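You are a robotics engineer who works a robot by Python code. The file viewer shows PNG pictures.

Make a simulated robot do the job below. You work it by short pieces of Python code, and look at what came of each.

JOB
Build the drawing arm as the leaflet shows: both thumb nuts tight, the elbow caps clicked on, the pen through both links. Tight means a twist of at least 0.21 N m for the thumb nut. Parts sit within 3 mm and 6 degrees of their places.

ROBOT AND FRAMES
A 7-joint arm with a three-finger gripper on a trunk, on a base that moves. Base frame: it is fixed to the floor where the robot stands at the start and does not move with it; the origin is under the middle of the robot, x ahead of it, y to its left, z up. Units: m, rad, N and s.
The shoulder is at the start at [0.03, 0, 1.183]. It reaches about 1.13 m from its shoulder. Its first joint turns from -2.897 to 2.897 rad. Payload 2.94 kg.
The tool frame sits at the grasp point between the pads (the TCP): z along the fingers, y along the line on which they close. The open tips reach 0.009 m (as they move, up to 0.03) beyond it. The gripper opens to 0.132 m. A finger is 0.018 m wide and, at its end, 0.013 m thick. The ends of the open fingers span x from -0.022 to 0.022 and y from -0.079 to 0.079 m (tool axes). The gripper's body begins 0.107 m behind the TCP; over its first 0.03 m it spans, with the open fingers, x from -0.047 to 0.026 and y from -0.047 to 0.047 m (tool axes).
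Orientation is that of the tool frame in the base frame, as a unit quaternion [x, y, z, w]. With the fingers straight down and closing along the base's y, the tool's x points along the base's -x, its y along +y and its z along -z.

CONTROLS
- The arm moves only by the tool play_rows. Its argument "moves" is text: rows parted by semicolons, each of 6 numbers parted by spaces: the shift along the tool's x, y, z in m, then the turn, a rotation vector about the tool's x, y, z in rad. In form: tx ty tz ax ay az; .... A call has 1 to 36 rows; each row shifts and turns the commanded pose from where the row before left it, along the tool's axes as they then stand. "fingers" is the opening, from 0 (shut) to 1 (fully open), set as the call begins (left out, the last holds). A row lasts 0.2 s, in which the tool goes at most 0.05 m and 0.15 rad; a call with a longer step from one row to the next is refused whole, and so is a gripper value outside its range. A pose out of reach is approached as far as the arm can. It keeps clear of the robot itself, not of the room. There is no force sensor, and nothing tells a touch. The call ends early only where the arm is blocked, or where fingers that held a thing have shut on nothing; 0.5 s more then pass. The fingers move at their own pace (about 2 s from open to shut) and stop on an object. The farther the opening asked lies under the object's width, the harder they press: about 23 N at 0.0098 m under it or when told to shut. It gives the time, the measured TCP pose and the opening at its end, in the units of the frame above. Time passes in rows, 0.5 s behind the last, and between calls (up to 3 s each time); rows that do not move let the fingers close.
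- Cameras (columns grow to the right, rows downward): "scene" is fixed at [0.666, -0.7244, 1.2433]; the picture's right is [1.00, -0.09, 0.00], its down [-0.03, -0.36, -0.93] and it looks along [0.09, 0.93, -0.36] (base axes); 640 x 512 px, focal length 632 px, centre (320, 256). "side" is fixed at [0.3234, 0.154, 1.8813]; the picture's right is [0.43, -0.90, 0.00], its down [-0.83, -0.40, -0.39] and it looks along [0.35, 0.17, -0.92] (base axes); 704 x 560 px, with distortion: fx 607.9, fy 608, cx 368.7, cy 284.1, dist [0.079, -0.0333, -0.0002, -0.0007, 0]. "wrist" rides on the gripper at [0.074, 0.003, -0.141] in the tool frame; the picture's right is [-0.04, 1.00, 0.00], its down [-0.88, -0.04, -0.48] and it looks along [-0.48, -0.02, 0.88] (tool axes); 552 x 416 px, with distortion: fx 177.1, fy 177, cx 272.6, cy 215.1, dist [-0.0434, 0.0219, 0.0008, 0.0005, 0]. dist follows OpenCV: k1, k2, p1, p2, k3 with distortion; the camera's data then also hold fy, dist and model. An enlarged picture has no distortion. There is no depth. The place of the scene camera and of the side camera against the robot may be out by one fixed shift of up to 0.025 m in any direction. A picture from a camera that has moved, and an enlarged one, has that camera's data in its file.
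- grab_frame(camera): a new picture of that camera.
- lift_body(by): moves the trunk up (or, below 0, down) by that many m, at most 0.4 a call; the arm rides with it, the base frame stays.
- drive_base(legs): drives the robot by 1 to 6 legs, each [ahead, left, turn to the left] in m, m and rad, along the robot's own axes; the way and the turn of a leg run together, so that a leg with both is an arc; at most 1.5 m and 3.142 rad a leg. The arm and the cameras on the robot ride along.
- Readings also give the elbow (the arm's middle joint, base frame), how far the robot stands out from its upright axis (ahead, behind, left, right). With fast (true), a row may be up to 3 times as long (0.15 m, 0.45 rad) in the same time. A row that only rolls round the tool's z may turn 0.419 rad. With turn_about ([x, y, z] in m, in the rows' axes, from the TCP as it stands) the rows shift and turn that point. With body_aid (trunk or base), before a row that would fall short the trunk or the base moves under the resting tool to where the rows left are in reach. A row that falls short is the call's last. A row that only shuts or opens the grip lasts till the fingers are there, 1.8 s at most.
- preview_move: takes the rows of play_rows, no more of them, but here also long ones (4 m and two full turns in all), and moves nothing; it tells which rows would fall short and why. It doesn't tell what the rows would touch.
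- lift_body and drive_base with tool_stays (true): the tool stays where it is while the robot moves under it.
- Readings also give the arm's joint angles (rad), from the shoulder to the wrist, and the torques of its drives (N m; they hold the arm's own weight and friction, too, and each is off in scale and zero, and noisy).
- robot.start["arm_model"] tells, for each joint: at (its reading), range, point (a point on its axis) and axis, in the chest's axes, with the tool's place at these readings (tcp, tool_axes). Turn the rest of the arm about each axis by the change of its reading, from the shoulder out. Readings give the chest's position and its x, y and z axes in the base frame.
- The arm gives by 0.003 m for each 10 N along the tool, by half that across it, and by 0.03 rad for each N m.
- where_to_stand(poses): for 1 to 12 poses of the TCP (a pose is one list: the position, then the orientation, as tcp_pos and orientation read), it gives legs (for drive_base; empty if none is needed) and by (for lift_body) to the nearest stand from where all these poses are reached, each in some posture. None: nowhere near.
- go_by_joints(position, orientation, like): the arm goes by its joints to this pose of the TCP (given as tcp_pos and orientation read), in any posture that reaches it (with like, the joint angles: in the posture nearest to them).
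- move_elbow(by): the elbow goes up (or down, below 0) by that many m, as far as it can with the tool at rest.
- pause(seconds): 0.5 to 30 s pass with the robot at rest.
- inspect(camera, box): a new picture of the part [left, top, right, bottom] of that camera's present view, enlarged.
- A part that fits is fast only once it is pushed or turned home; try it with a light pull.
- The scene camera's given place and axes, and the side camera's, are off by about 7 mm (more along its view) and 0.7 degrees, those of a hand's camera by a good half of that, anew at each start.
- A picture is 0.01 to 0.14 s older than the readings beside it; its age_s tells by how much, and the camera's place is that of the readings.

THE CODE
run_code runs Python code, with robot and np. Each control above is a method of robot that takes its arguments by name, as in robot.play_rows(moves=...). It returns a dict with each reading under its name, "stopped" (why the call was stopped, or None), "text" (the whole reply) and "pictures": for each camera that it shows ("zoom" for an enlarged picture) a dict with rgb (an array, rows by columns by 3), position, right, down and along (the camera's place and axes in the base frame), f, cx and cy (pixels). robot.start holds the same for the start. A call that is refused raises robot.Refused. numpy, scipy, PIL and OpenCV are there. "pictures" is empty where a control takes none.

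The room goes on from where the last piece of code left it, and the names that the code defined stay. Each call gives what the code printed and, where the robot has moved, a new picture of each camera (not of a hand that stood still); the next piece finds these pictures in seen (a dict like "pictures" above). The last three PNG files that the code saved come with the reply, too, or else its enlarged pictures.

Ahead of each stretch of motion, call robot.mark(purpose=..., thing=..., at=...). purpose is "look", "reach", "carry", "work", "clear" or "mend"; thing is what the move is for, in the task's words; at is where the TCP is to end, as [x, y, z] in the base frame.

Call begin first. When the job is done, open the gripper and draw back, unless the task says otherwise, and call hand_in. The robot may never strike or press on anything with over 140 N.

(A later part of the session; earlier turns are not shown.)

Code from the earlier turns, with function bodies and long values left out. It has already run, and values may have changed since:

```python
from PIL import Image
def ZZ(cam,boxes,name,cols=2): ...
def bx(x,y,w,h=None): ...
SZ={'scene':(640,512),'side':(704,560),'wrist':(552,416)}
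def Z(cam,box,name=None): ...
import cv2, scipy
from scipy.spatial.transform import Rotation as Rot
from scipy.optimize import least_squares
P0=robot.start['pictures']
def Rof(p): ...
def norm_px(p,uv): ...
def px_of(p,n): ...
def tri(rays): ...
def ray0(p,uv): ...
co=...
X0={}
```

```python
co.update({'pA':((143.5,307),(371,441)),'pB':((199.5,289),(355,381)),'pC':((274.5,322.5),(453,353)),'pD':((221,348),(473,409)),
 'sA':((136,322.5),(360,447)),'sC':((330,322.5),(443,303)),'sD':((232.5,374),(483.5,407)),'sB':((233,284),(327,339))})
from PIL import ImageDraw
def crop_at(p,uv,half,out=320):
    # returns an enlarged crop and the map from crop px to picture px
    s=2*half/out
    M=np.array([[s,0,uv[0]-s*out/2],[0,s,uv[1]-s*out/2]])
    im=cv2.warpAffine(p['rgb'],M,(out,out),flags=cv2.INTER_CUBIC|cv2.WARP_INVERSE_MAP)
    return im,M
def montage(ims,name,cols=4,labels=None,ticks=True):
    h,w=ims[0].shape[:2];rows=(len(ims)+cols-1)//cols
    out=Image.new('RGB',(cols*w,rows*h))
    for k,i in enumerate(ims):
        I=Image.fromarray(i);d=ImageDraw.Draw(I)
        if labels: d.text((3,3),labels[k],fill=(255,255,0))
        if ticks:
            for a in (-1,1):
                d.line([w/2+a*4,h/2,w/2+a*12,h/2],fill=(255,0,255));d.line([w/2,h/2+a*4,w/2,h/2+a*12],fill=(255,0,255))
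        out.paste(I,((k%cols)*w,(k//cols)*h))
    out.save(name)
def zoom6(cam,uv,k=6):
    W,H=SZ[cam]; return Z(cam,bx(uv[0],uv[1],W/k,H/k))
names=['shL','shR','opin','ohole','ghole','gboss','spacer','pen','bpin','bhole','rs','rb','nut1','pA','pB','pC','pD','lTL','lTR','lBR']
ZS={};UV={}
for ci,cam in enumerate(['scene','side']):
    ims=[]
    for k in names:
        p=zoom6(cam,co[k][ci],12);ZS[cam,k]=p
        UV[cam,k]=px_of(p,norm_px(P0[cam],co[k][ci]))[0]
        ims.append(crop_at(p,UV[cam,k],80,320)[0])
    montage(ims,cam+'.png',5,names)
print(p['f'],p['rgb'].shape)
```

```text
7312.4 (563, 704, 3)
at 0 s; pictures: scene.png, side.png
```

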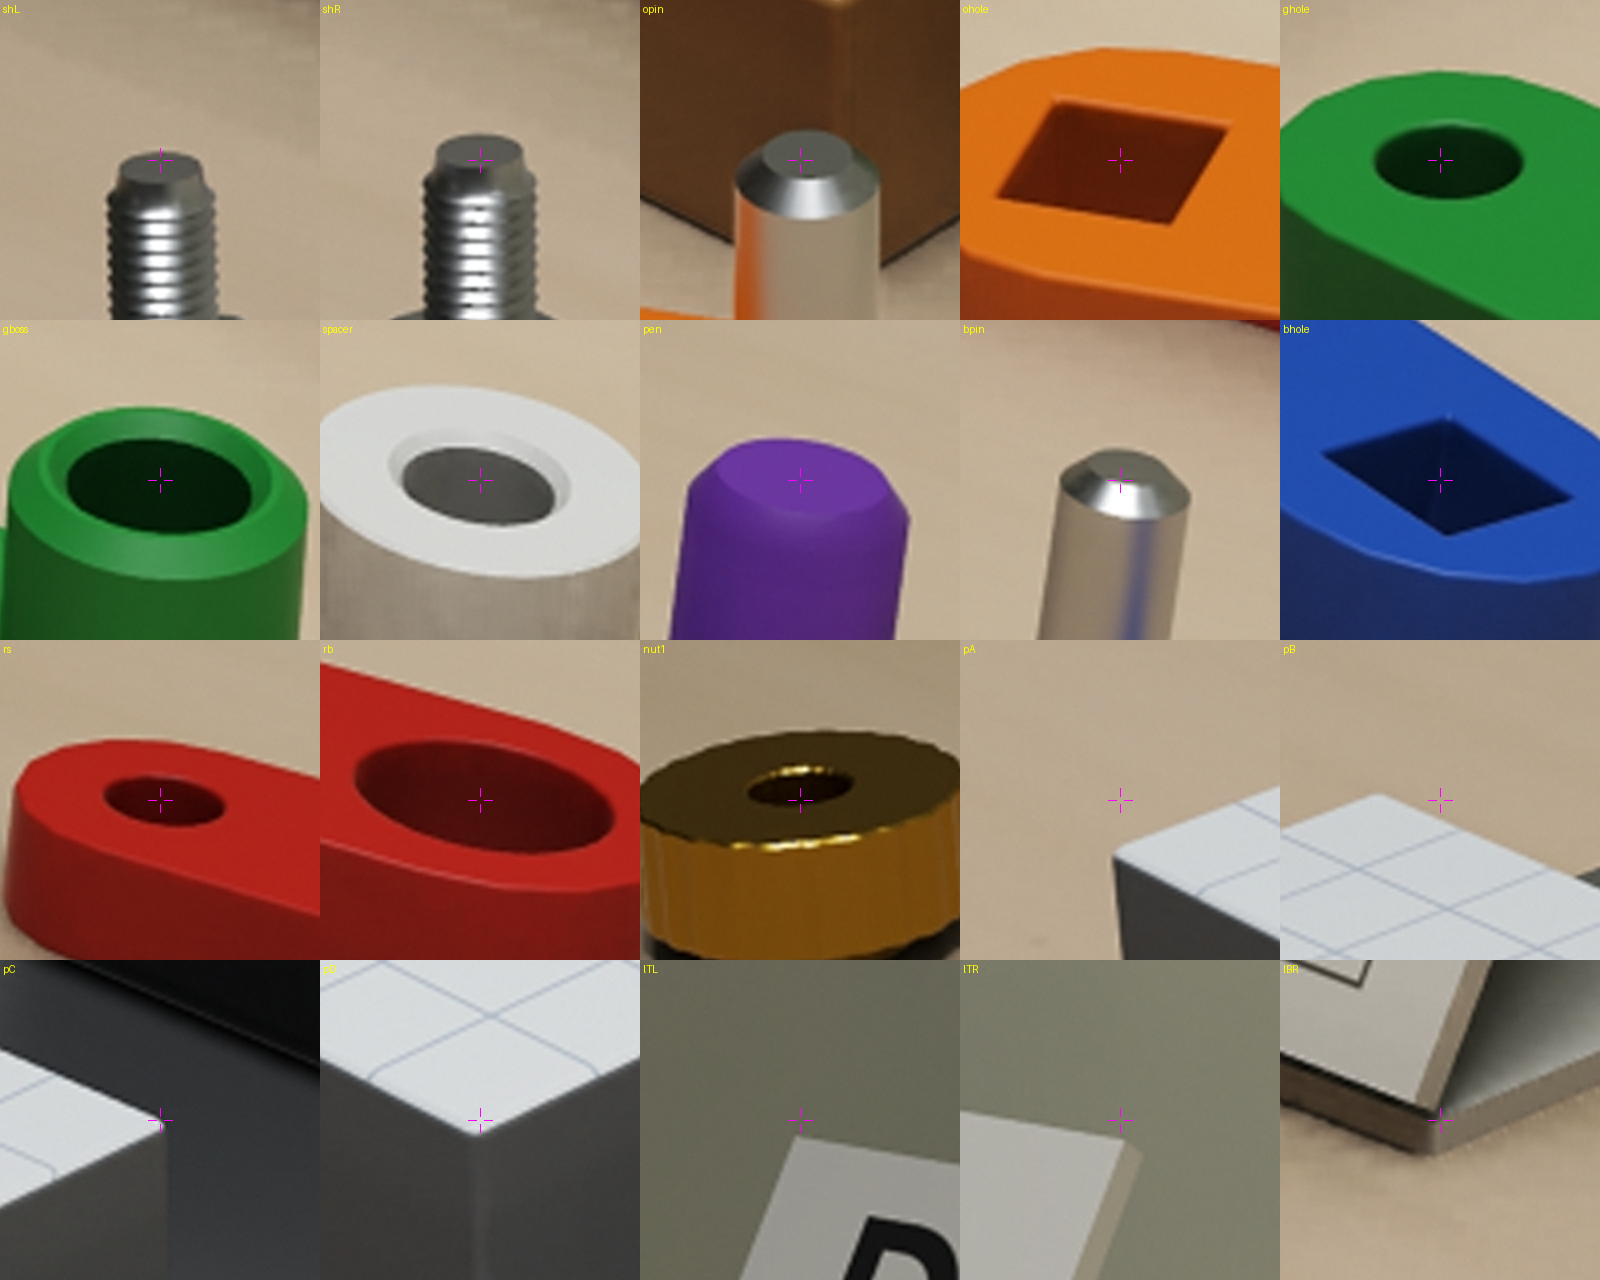

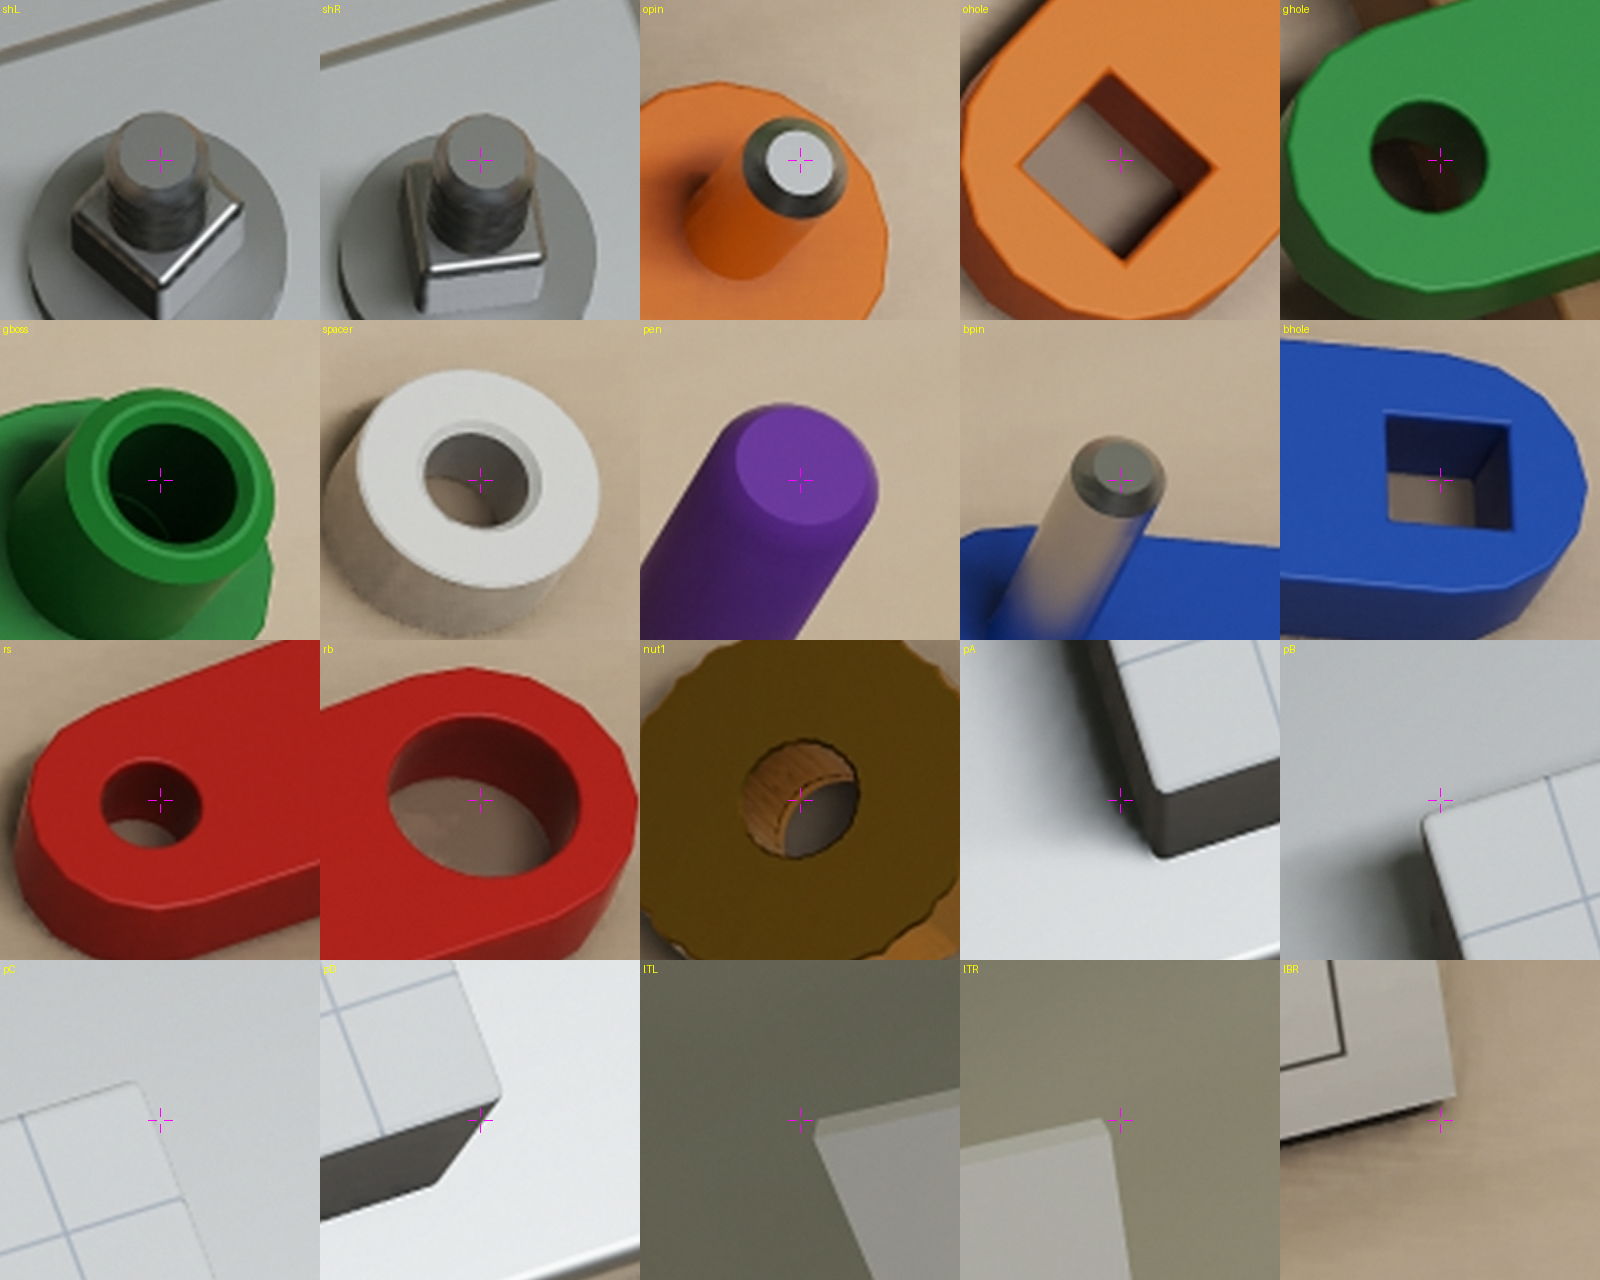

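```python
pk={'scene':[(160,168),(479,151),(807,154),(1113,162),(1449,161),(159,486),(479,486),(802,476),(1126,467),(1448.3,475.3),(165,801),(485,796.5),(801,787),(1110,854),(1380,792),(168,1127),(476,1137),(796,1135),(1124,1139),(1416,1104)],
'side':[(157.5,152),(484,153.5),(799.5,163),(1117,166.7),(1429,156),(172.5,483),(477,481),(806,465),(1122,468),(1449.2,472.2),(151.5,804.5),(484.5,796.5),(801,798.5),(1160,796),(1420,819),(136,1079),(503,1097),(814,1137),(1110,1134),(1455,1096)]}
OBS=[] # (cam, pose id, name, normalized xy, sigma)
for cam in pk:
    for i,k in enumerate(names):
        u,v=pk[cam][i]; d=np.array([u-(i%5)*320-160,v-(i//5)*320-160])*0.5
        OBS.append((cam,None,k,norm_px(ZS[cam,k],UV[cam,k]+d)[0],0.08/620))
def pose_of(r): return np.array(r['tcp_pos'],float),Rot.from_quat(r['orientation']).as_matrix()
POSES={0:pose_of(robot.start)}
t0,R0=POSES[0]
CAM0={'scene':(np.array(P0['scene']['position']),Rof(P0['scene'])),'side':(np.array(P0['side']['position']),Rof(P0['side'])),
      'wrist':(R0.T@(P0['wrist']['position']-t0),R0.T@Rof(P0['wrist']))}
print(CAM0['wrist'],robot.start['orientation'],robot.start['tcp_pos'])
CAM=dict(CAM0)
def campose(cam,pose=None):
    t,R=CAM[cam]
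    if cam=='wrist': return pose[0]+pose[1]@t,pose[1]@R
    return t,R
def projn(cam,X,pose=None):
    t,R=campose(cam,pose);Y=(np.array(X).reshape(-1,3)-t)@R
    return Y[:,:2]/Y[:,2:]
def ray(cam,n,pose=None):
    t,R=campose(cam,pose);return t,R@np.r_[n,1]
PT={}
for k in names: PT[k]=tri([ray(o[0],o[3]) for o in OBS if o[2]==k])[0]
def look(cam,pts,pose,name,k=12,half=80,cols=5,labels=None):
    ims=[];rec=[]
    for X in pts:
        n=projn(cam,X,pose);uv=px_of(P0[cam],n)[0]
        p=zoom6(cam,uv,k);u=px_of(p,n)[0]
        ims.append(crop_at(p,u,half,320)[0]);rec.append((p,u,half/160,cols))
    montage(ims,name,cols,labels);return rec
def picked(rec,i,uv):
    p,u,s,cols=rec[i];d=np.array([uv[0]-(i%cols)*320-160,uv[1]-(i//cols)*320-160])*s
    return norm_px(p,u+d)[0]
wn=['opin','ohole','ghole','gboss','pA','pB','spacer']
rec=look('wrist',[PT[k] for k in wn],POSES[0],'a.png',12,80,4,wn)
r=robot.inspect(camera='wrist',box=[0,0,100,100]);print(r['text'])
```

```text
(array([ 0.0761,  0.0027, -0.1414]), array([[-0.0427, -0.8787, -0.4754],
       [ 0.9991, -0.0372, -0.021 ],
       [ 0.0008, -0.4758,  0.8795]])) [0.0, 1.0, 0.0, -0.001] [0.4481, -0.0897, 1.0156]
4.16 times; it has an f, cx and cy of its own
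at 0 s; pictures: a.png
```

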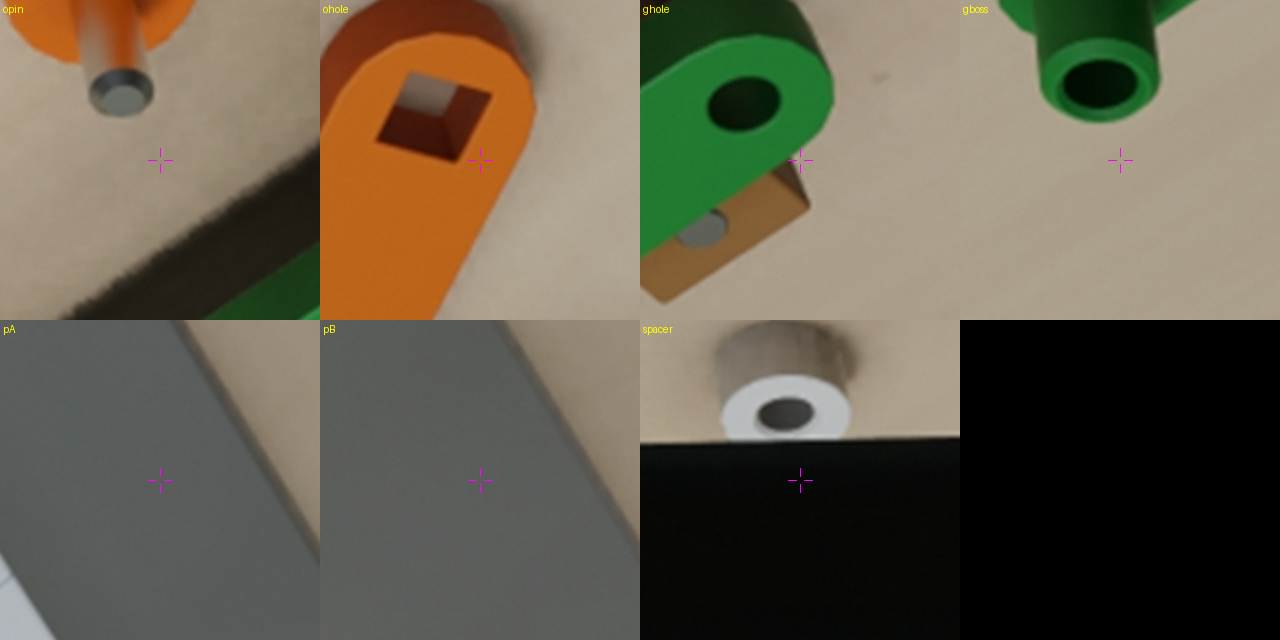

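```python
for i,uv in [(0,(123.5,100)),(1,(434,117.5)),(2,(744,103.5)),(3,(1100,83)),(6,(785.5,414.5))]:
    OBS.append(('wrist',0,wn[i],picked(rec,i,uv),0.08/177))
rec=look('wrist',[PT[k] for k in ['pA','pB']],POSES[0],'a.png',6,100,4,['pA','pB'])
ZF=zoom6('scene',(66,205),12);Image.fromarray(ZF['rgb']).resize((1280,1024),Image.BICUBIC).save('b.png')
ZW=zoom6('wrist',(362,212),6);Image.fromarray(ZW['rgb']).resize((1104,832),Image.BICUBIC).save('c.png')
```

```text
at 0 s; pictures: a.png, b.png, c.png
```

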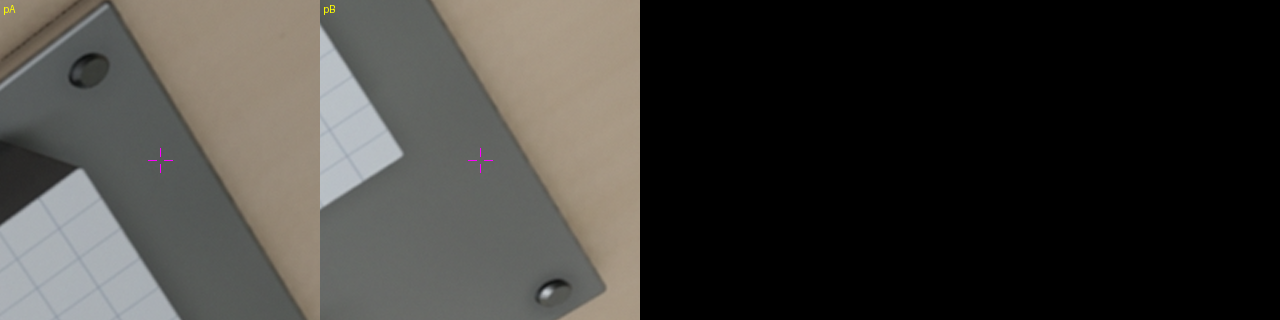

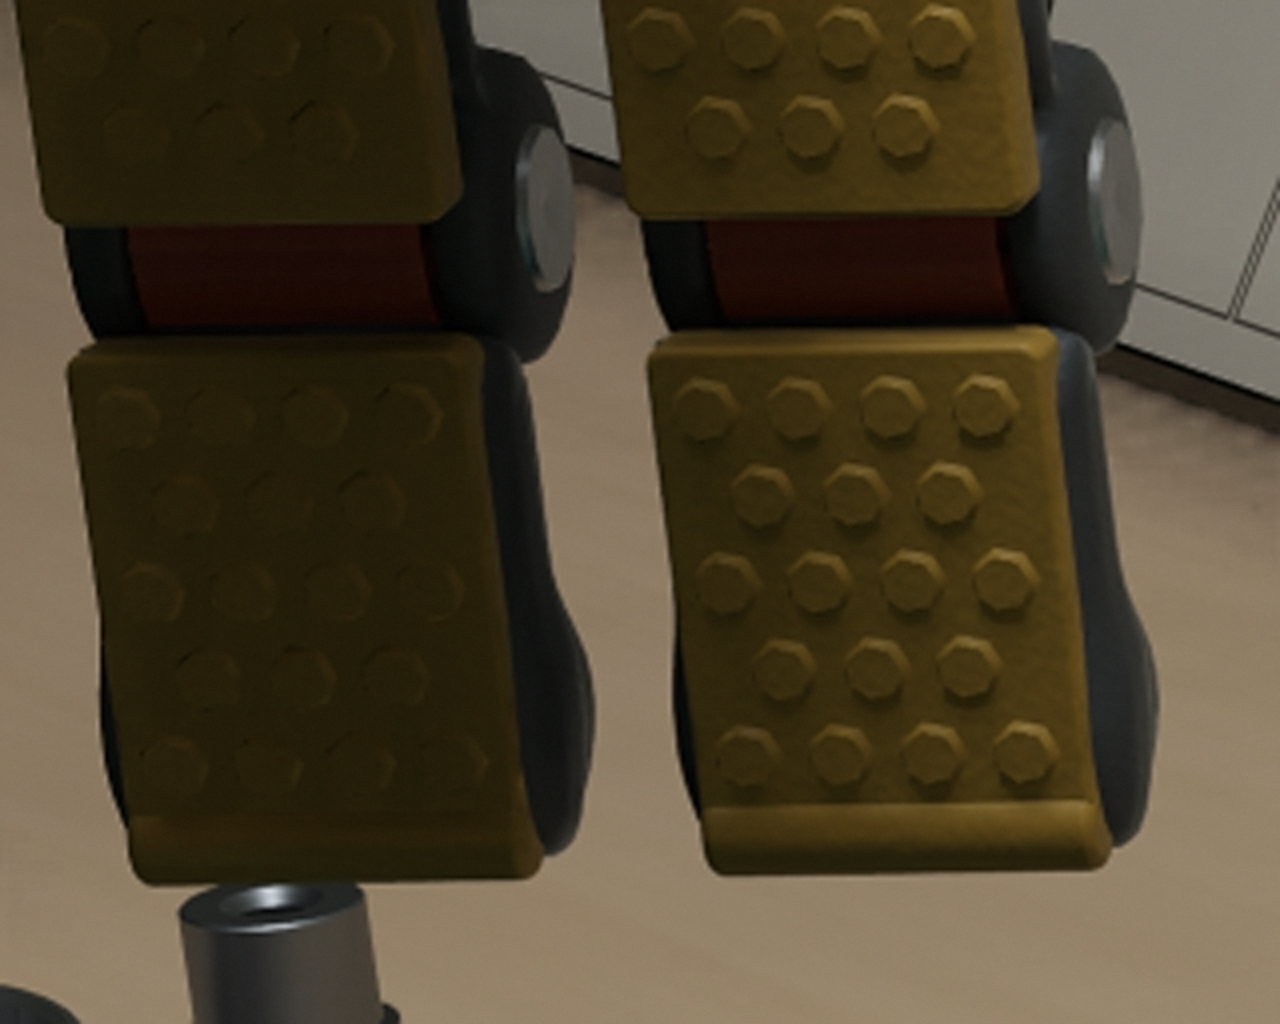

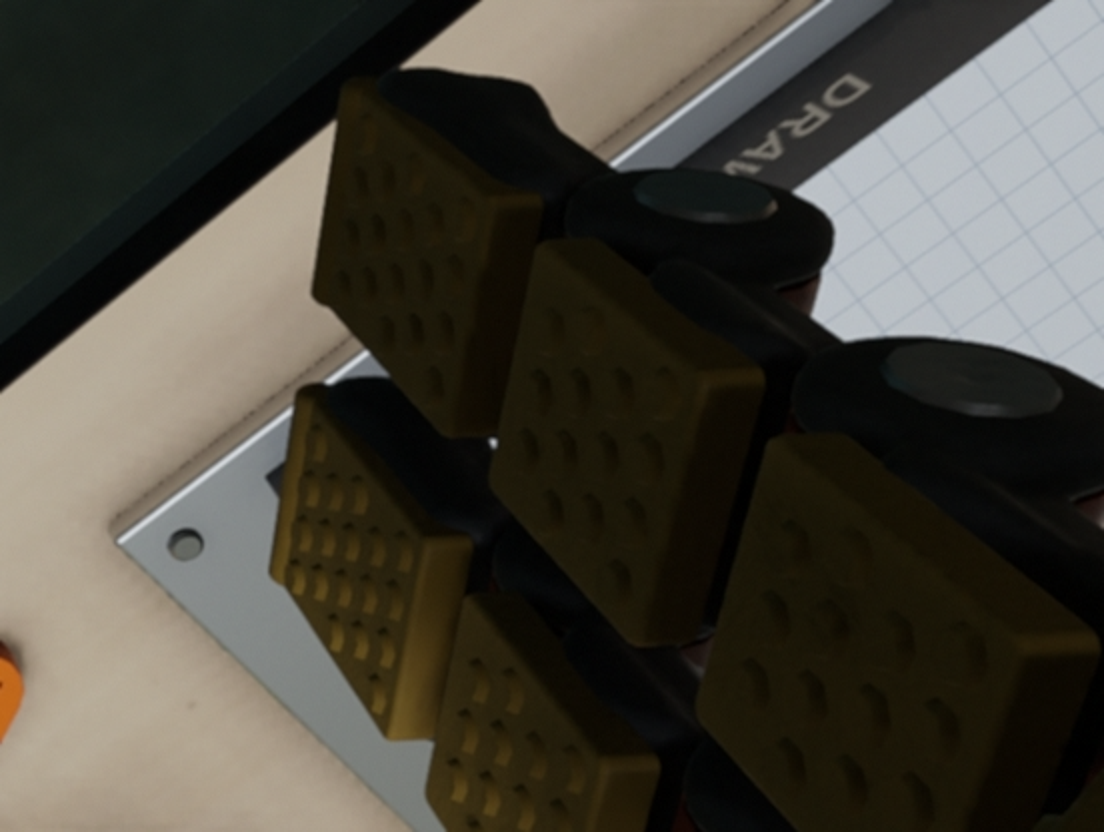

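```python
OBS.append(('wrist',0,'pA',picked(rec,0,(81,168)),0.15/177));OBS.append(('wrist',0,'pB',picked(rec,1,(404,155)),0.15/177))
TP0={'T_f1o':(np.array([0.013,0.066,0.009]),0.0007),'T_f2o':(np.array([-0.013,0.066,0.009]),0.0007)}
h=lambda uv:(np.array(uv)+.5)/2-.5
OBS+= [('scene',0,'T_f1o',norm_px(ZF,h((327,879)))[0],0.25/620),('scene',0,'T_f2o',norm_px(ZF,h((900,870)))[0],0.25/620),
       ('wrist',0,'T_f1o',norm_px(ZW,h((327.5,192)))[0],0.4/177),('wrist',0,'T_f2o',norm_px(ZW,h((284,485)))[0],0.4/177)]
LEVEL=[(['pA','pB','pC','pD'],0.0002),(['shL','shR'],0.0001),(['ohole','bhole'],0.0002),(['rs','rb'],0.0002)]
PFIT={};TP={}
SIGP,SIGR=0.0007,0.003
def bundle(verbose=True):
    global CAM
    pn=sorted({o[2] for o in OBS if not o[2].startswith('T_')});tn=sorted({o[2] for o in OBS if o[2].startswith('T_')})
    ps=sorted({o[1] for o in OBS if o[1] is not None});cams=['scene','side','wrist']
    for k in pn:
        if k not in PT: PT[k]=tri([ray(o[0],o[3],POSES.get(o[1])) for o in OBS if o[2]==k])[0]
    x0=np.r_[np.zeros(21),np.zeros(6*len(ps)),np.concatenate([PT[k] for k in pn]),np.concatenate([TP0[k][0] for k in tn])]
    def unpack(x):
        C={c:(CAM0[c][0]+x[6*i:6*i+3]+(x[18:21] if c!='wrist' else 0),CAM0[c][1]@Rot.from_rotvec(x[6*i+3:6*i+6]).as_matrix()) for i,c in enumerate(cams)}
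        Q={p:(POSES[p][0]+x[21+6*i:24+6*i],Rot.from_rotvec(x[24+6*i:27+6*i]).as_matrix()@POSES[p][1]) for i,p in enumerate(ps)}
        o=21+6*len(ps);X=dict(zip(pn+tn,x[o:].reshape(-1,3)));return C,Q,X
    def res(x):
        C,Q,X=unpack(x);r=[]
        for cam,pid,k,n,s in OBS:
            t,R=C[cam];Y=X[k]
            if cam=='wrist':
                if not k.startswith('T_'): Y=Q[pid][1].T@(Y-Q[pid][0])
            elif k.startswith('T_'): Y=Q[pid][0]+Q[pid][1]@Y
            Y=R.T@(Y-t);r+=list((Y[:2]/Y[2]-n)/s)
        for i,c in enumerate(cams):
            f=0.55 if c=='wrist' else 1
            r+=list(CAM0[c][1].T@x[6*i:6*i+3]/(f*np.array([0.005,0.005,0.009])))+list(x[6*i+3:6*i+6]/(f*0.009))
        r+=list(x[18:21]/0.012)
        for i in range(len(ps)): r+=list(x[21+6*i:24+6*i]/SIGP)+list(x[24+6*i:27+6*i]/SIGR)
        for k in tn: r+=list((X[k]-TP0[k][0])/TP0[k][1])
        for g,s in LEVEL:
            z=np.array([X[k][2] for k in g]);r+=list((z-z.mean())/s)
        return np.array(r)
    s=least_squares(res,x0,x_scale=0.001,loss='soft_l1',f_scale=2.5)
    C,Q,X=unpack(s.x);CAM=C;PFIT.update(Q)
    for k in pn: PT[k]=X[k]
    for k in tn: TP[k]=X[k]
    r=res(s.x);sd=np.sqrt(np.diag(np.linalg.inv(s.jac.T@s.jac)))
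    if verbose:
        print('cost',s.cost,'n',len(r)-len(x0))
        for i,c in enumerate(cams): print(c,s.x[6*i:6*i+6]*1000,sd[6*i:6*i+6]*1000)
        print('shift',s.x[18:21]*1000)
        for i,p in enumerate(ps): print('pose',p,np.round(s.x[21+6*i:27+6*i]*1000,2))
        for i,o in enumerate(OBS):
            if np.abs(r[2*i:2*i+2]).max()>2: print('resid',o[:3],r[2*i:2*i+2])
        o=21+6*len(ps)
        for i,k in enumerate(pn+tn): print(k,X[k],np.round(sd[o+3*i:o+3*i+3]*1000,1))
bundle()
```

```text
cost 8.250147057117168 n 52
scene [  0.5835  -1.0194  -0.9946  -2.7189  10.1838 -11.7946] [3.9979 6.4729 4.3405 1.4166 3.7561 1.5601]
side [-0.7463 -0.7248 -0.5661  9.7434 -3.5176 -3.6901] [4.331  4.4622 6.1688 1.8028 2.2468 3.6839]
wrist [-0.994   1.5769 -1.9048 -2.2264 -6.0752 -2.4487] [0.9026 0.8867 1.316  2.6848 3.4473 3.7003]
shift [-0.9287 -8.4364 -9.6619]
pose 0 [ 0.    0.03  0.03 -2.69 -0.37 -0.17]
bhole [1.0901 0.0316 0.7468] [4.9 2.8 2.2]
bpin [1.0659 0.0981 0.7766] [4.7 2.8 2. ]
gboss [ 0.8412 -0.044   0.7835] [3.  1.9 1.9]
ghole [0.7374 0.0657 0.767 ] [2.4 1.7 2. ]
lBR [0.813  0.3488 0.7419] [3.3 3.3 2.3]
lTL [0.6495 0.7673 1.0035] [3.7 6.  1.5]
lTR [0.9268 0.4477 1.0039] [4.2 4.  1.3]
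nut1 [0.4204 0.5256 0.7505] [2.4 4.3 2.3]
ohole [0.6668 0.0146 0.7468] [1.9 1.5 2.2]
opin [ 0.7329 -0.0093  0.7666] [2.3 1.6 2. ]
pA [0.4782 0.2151 0.7766] [1.4 2.1 2. ]
pB [0.5583 0.2912 0.7766] [1.8 2.6 2. ]
pC [0.6897 0.1525 0.7765] [2.2 2.  2. ]
pD [0.6094 0.0766 0.7765] [1.6 1.5 2. ]
pen [0.9045 0.0538 0.8328] [3.5 2.2 1.6]
rb [1.1651 0.1656 0.7466] [5.5 3.3 2.2]
rs [1.0537 0.2678 0.7465] [4.8 3.4 2.2]
shL [0.6513 0.3032 0.8097] [2.3 2.8 1.8]
shR [0.7066 0.2448 0.8097] [2.4 2.5 1.8]
spacer [0.97   0.0004 0.7463] [4.  2.4 2.2]
T_f1o [0.0132 0.0659 0.009 ] [0.5 0.5 0.5]
T_f2o [-0.0131  0.0661  0.009 ] [0.5 0.5 0.5]
at 0 s; pictures: none, as the robot has not moved
```

```python
DIST=[('shL','shR',0.08),('rs','rb',0.15),('ghole','gboss',0.15),('pA','pD',0.19),('pB','pC',0.19),('ohole','opin',0.07),('bhole','bpin',0.07)]
def shot(cam,X,pose=None,k=6):
    n=projn(cam,X,pose);uv=px_of(P0[cam],n)[0];p=zoom6(cam,uv,k);p['pose']=pose;return p
def proj(p,X): return px_of(p,projn(p['cam'],X,p.get('pose')))
def rect(p,c,ex,ey,half,out=640,grid=0.005):
    # picture of the plane through c, ex to the right, ey upward
    g=(np.arange(out)-out/2)*2*half/out
    A,B=np.meshgrid(g,-g);X=np.array(c)+A.reshape(-1,1)*np.array(ex)+B.reshape(-1,1)*np.array(ey)
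    uv=proj(p,X).astype(np.float32).reshape(out,out,2)
    im=cv2.remap(p['rgb'],uv[...,0],uv[...,1],cv2.INTER_CUBIC)
    if grid:
        n=int(half/grid)
        for i in range(-n,n+1):
            for j in range(-n,n+1):
                u=int(round(out/2+i*grid*out/2/half));v=int(round(out/2+j*grid*out/2/half))
                cv2.circle(im,(u,v),2 if i==0 and j==0 else 1,(255,0,255),-1)
    return im
def elev(p,c,half,out=640,grid=0.005):
    t,_=campose(p['cam'],p.get('pose'));d=np.array(c)-t;ex=np.array([d[1],-d[0],0]);ex/=np.linalg.norm(ex)
    return rect(p,c,ex,[0,0,1],half,out,grid)
EX,EY,EZ=np.eye(3)
S={}
ims=[]
for k in ['shL','shR']:
    S['side',k]=shot('side',PT[k],k=12);S['scene',k]=shot('scene',PT[k]-[0,0,0.015],k=12)
    ims.append(elev(S['scene',k],PT[k]-[0,0,0.015],0.02))
for k in ['shL','shR']: ims.append(rect(S['side',k],PT[k]-[0,0,0.0145],EX,EY,0.016))
montage(ims,'a.png',2,ticks=False)
```

```text
at 0 s; pictures: a.png
```

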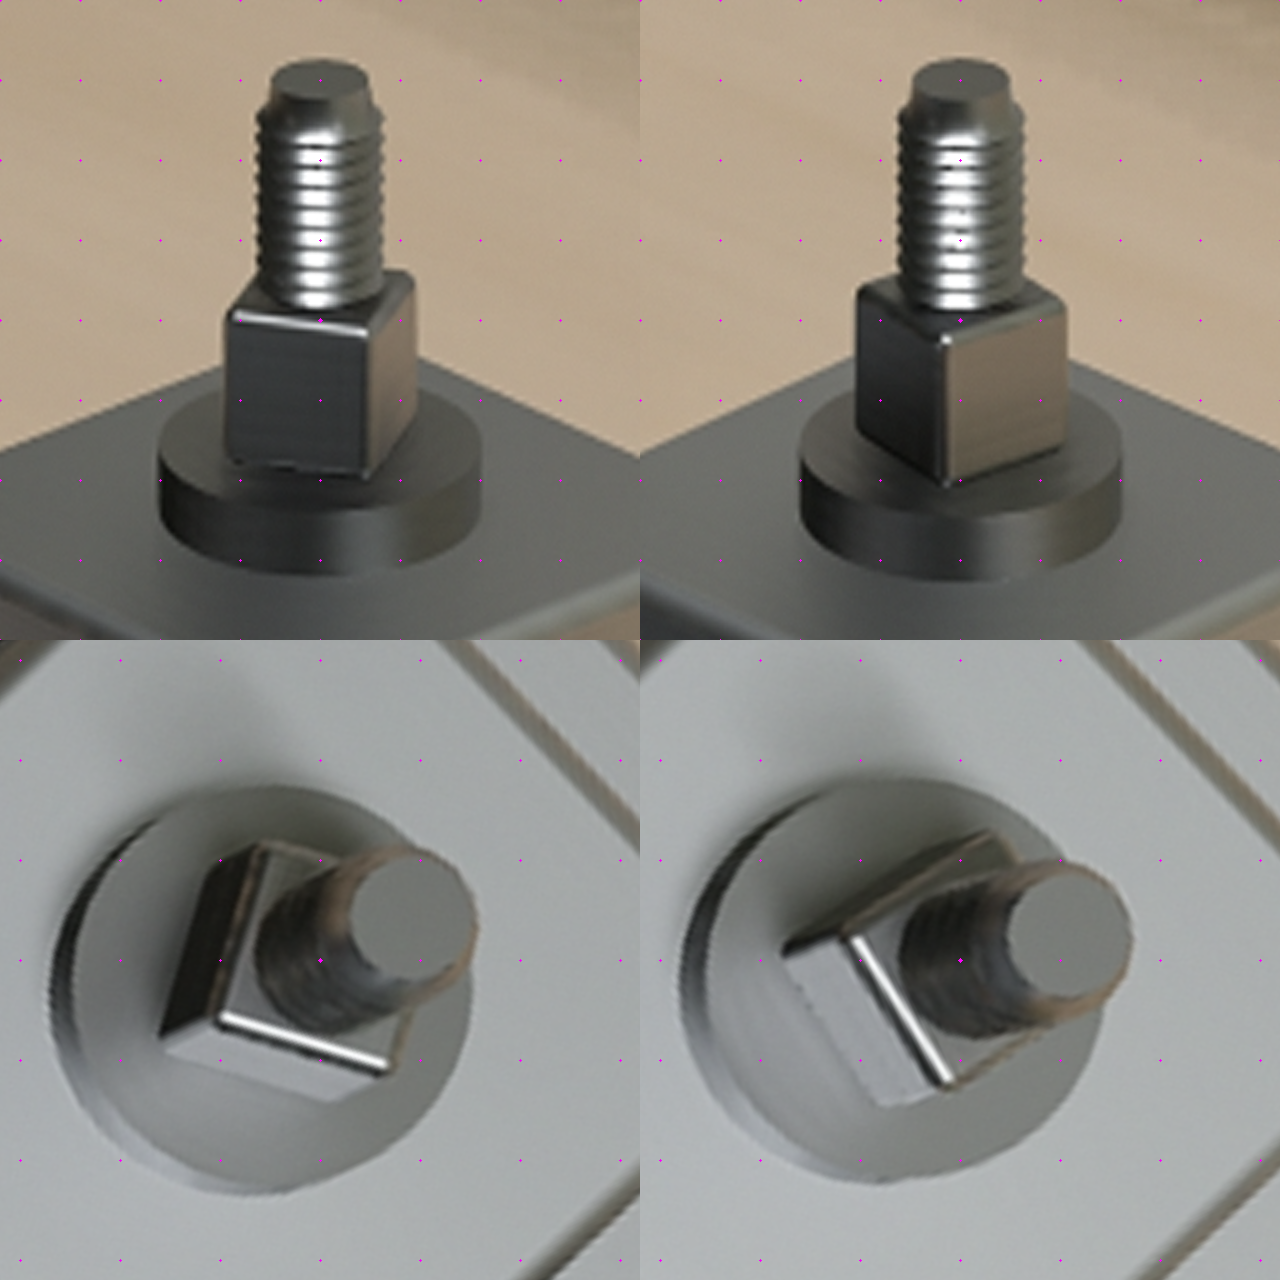

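```python
def on_z(cam,n,z,pose=None):
    o,d=ray(cam,n,pose);return o+d*(z-o[2])/d[2]
PT['nut2']=on_z('side',norm_px(P0['side'],(139.1,295))[0],PT['nut1'][2])
for k in ['cap1','cap2']: PT[k]=tri([ray('scene',norm_px(P0['scene'],co[k][0])[0]),ray('side',norm_px(P0['side'],co[k][1])[0])])[0]
L1=['opin','bpin','gboss','spacer','nut1','cap1','cap2','pen','rb']
ims=[]
for k in L1:
    c=PT[k]-[0,0,0.02 if k in('opin','bpin','gboss','pen') else 0.005]
    S['scene',k]=shot('scene',c,k=8);ims.append(elev(S['scene',k],c,0.03,480))
montage(ims,'a.png',3,L1,ticks=False)
L2=['ohole','bhole','ghole','gboss','rs','rb','spacer','nut1','nut2','cap1','cap2','pen']
ims=[]
for k in L2:
    S['side',k]=shot('side',PT[k],k=8);ims.append(rect(S['side',k],PT[k],EX,EY,0.02,400))
montage(ims,'b.png',4,L2,ticks=False)
print(PT['nut2'],PT['cap1'],PT['cap2'])
```

```text
[0.5368 0.7542 0.7505] [1.0233 0.2004 0.7508] [1.0425 0.1444 0.7502]
at 0 s; pictures: a.png, b.png
```

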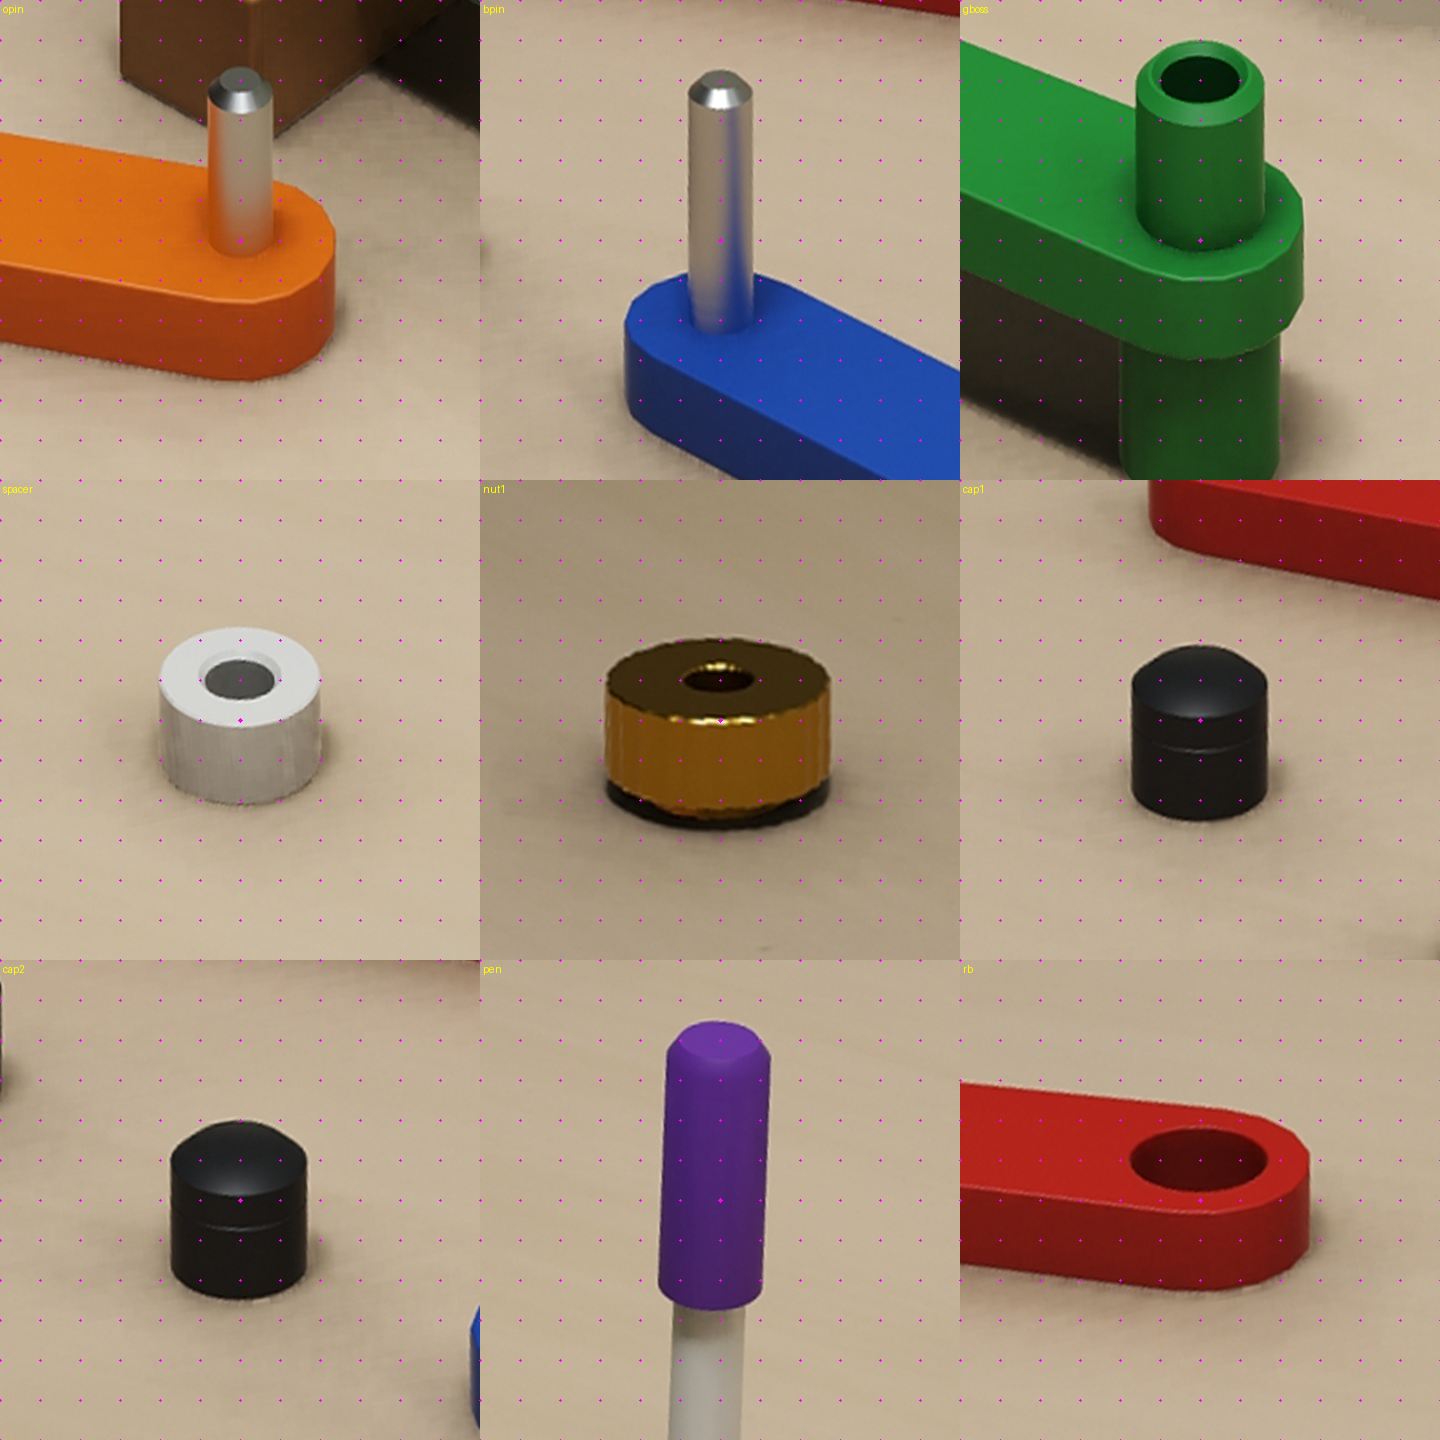

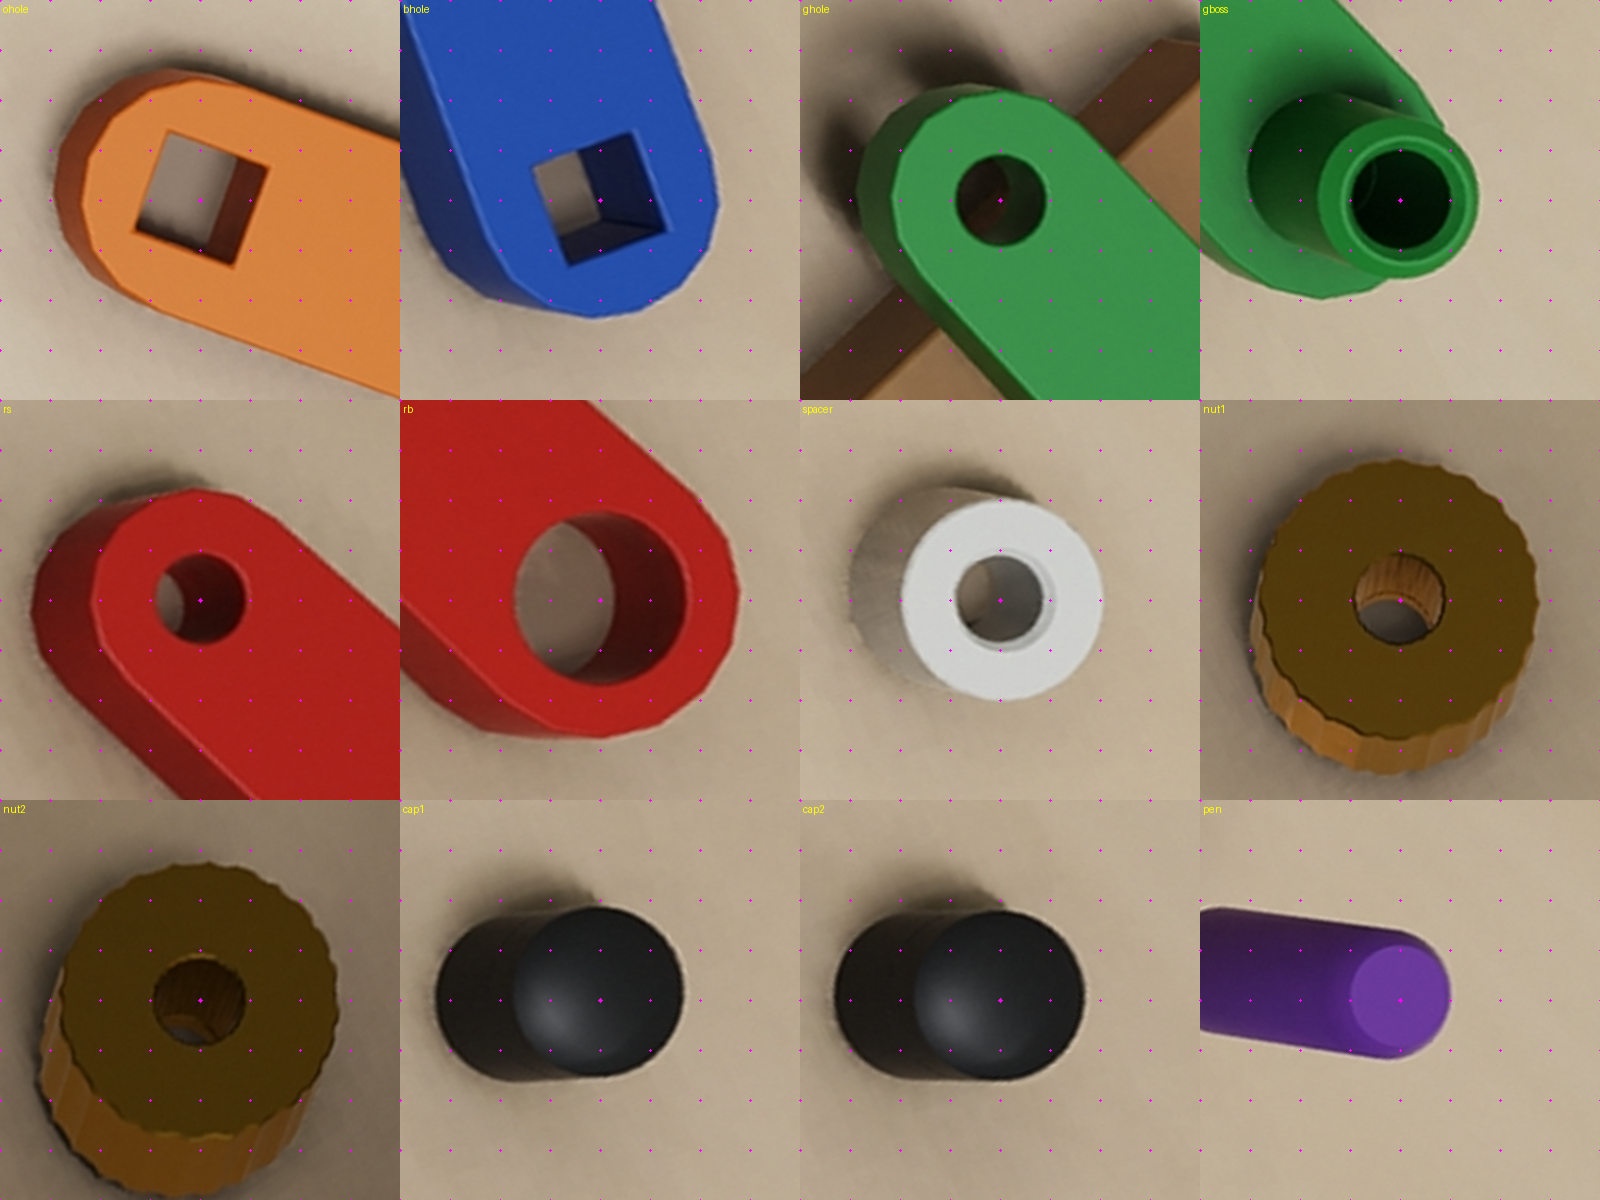

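```python
U=PT['pD']-PT['pA'];U[2]=0;U/=np.linalg.norm(U);Wd=np.array([-U[1],U[0],0]);print(U,Wd)
for uv in [(150,554),(400,470),(687,376),(102,240),(550,121)]:
    X=on_z('side',norm_px(P0['side'],uv)[0],0.7367);print(uv,X,X@U,X@Wd)
for uv in [(555,436),(577,433),(247,538)]:
    X=on_z('side',norm_px(P0['side'],uv)[0],0.0);print('foot',uv,X,X@U,X@Wd)
def Rdown(psi):
    c,s=np.cos(np.radians(psi)),np.sin(np.radians(psi));return np.array([[c,s,0],[s,-c,0],[0,0,-1]]).T
def P7(p,psi): return [float(v) for v in list(p)+list(Rot.from_matrix(Rdown(psi)).as_quat())]
poses=[P7([0.69,0.006,0.765],160),P7([0.63,0.31,0.82],342),P7([1.08,0.055,0.765],290),P7([0.72,0.22,0.82],123),P7([0.42,0.526,0.765],220),P7([0.537,0.754,0.765],221),P7([1.11,0.217,0.765],137),P7([1.11,0.217,0.85],137)]
print(robot.where_to_stand(poses=poses)['text'])
print(robot.where_to_stand(poses=poses[:5])['text'])
Z('wrist',[200,0,380,135],'a.png');Z('scene',[0,0,200,160],'b.png');None
```

```text
[ 0.688  -0.7257  0.    ] [0.7257 0.688  0.    ]
(150, 554) [0.1576 0.4746 0.7367] -0.235986143420939 0.44095241614110375
(400, 470) [0.4597 0.1518 0.7367] 0.2061190564036094 0.4380959741071076
(687, 376) [ 0.8513 -0.2587  0.7367] 0.7734300070474768 0.43975120350307084
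(102, 240) [0.6095 0.8992 0.7367] -0.2331711901862386 1.0610166035790274
(550, 121) [1.3013 0.1651 0.7367] 0.7755750011787238 1.0579267436905946
foot (555, 436) [ 0.8425 -0.2193  0.    ] 0.7387722132088248 0.46049447346568734
foot (577, 433) [ 0.8799 -0.2749  0.    ] 0.8048242519241288 0.44938689141294547
foot (247, 538) [ 0.1988  0.4681 -0.    ] -0.2029267550214437 0.46631389680366137
legs: [[0.375, 0.075, 0.0], [0.0, 0.0, 0.262]]
by: 0.1
legs: [[0.375, -0.075, 0.0], [0.0, 0.0, 0.262]]
by: 0.0
at 0 s; pictures: scene, wrist, side, a.png, b.png
```

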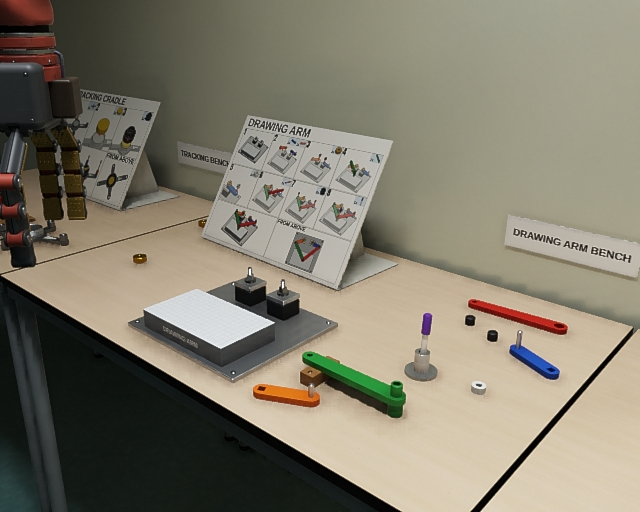

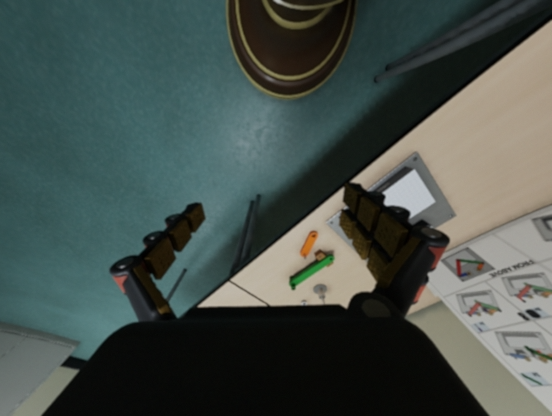

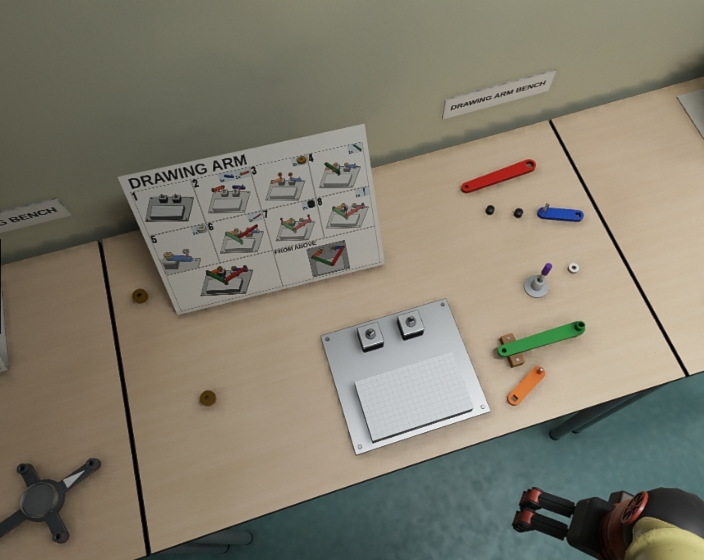

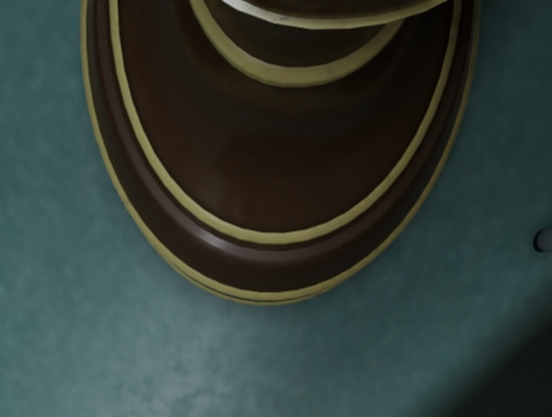

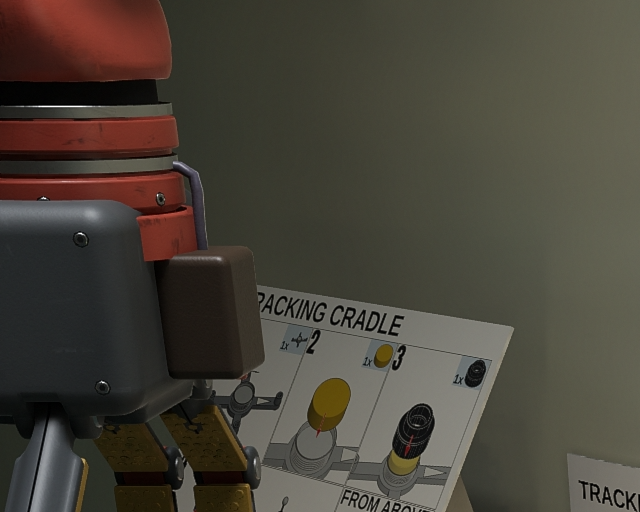

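```python
for cam in ['scene','side']:
    S[cam,'penall']=shot(cam,PT['pen']-[0,0,0.045],k=6)
    S[cam,'motors']=shot(cam,(PT['shL']+PT['shR'])/2-[0,0,0.03],k=6)
    S[cam,'orange']=shot(cam,(PT['ohole']+PT['opin'])/2,k=6)
    S[cam,'blue']=shot(cam,(PT['bhole']+PT['bpin'])/2,k=6)
LOG=[]
def note(r,tag=''):
    global LAST
    LAST=r;LOG.append((tag,{k:v for k,v in r.items() if k!='pictures'}))
    p,R=pose_of(r)
    print(tag,'t',r['t'],'pos',p,'yaw %.2f'%np.degrees(np.arctan2(R[1,0],R[0,0])),'z-axis',R[:2,2],'w',r['gripper_width'],'stop',r['stopped'])
    print('   q',r['joint angles'],'tau',r['joint torques'])
    return r
goal=0.26*U+0.19*Wd;th=np.arctan2(Wd[1],Wd[0])
V=np.array([[np.sin(th),-(1-np.cos(th))],[1-np.cos(th),np.sin(th)]])/th
al=np.linalg.solve(V,goal[:2]);print(goal,al,th)
robot.mark(purpose='reach',thing='orange crank',at=[0.704,0.185,1.016])
r=note(robot.drive_base(legs=[[float(al[0]),float(al[1]),float(th)]]),'drive');print(r['text'])
```

```text
[ 0.3168 -0.058   0.    ] [ 0.2794 -0.1753] 0.7587738773766421
drive t 2.8 pos [0.698  0.1916 1.016 ] yaw -135.69 z-axis [ 0.0008 -0.0019] w 0.132 stop None
   q [0.215, -0.094, 0.62, 1.927, 0.0, 0.688, -0.215] tau [-0.16, -16.77, -17.64, -12.11, -0.13, 0.14, 0.19]
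t: 2.8
tcp_pos: [0.698, 0.1916, 1.016]
orientation: [-0.377, 0.926, -0.001, 0.0]
gripper_width: 0.132
joint angles: [0.215, -0.094, 0.62, 1.927, 0.0, 0.688, -0.215]
joint torques: [-0.16, -16.77, -17.64, -12.11, -0.13, 0.14, 0.19]
elbow: [0.4469, 0.0323, 1.579]
trunk travel left (down, up): [-0.246, 0.294]
robot x, y, heading: [0.318, -0.0569, 0.771]
stands out: [0.505, 0.287, 0.28, 0.27]
chest position: [0.3175, -0.0533, 1.1817]
chest axes: [[0.7158, 0.6983, -0.0026], [-0.6983, 0.7158, -0.0005], [0.0015, 0.0022, 1.0]]
at 3 s; pictures: scene, wrist, side, 121_zoom.png, 122_zoom.png, 123_zoom.png
```

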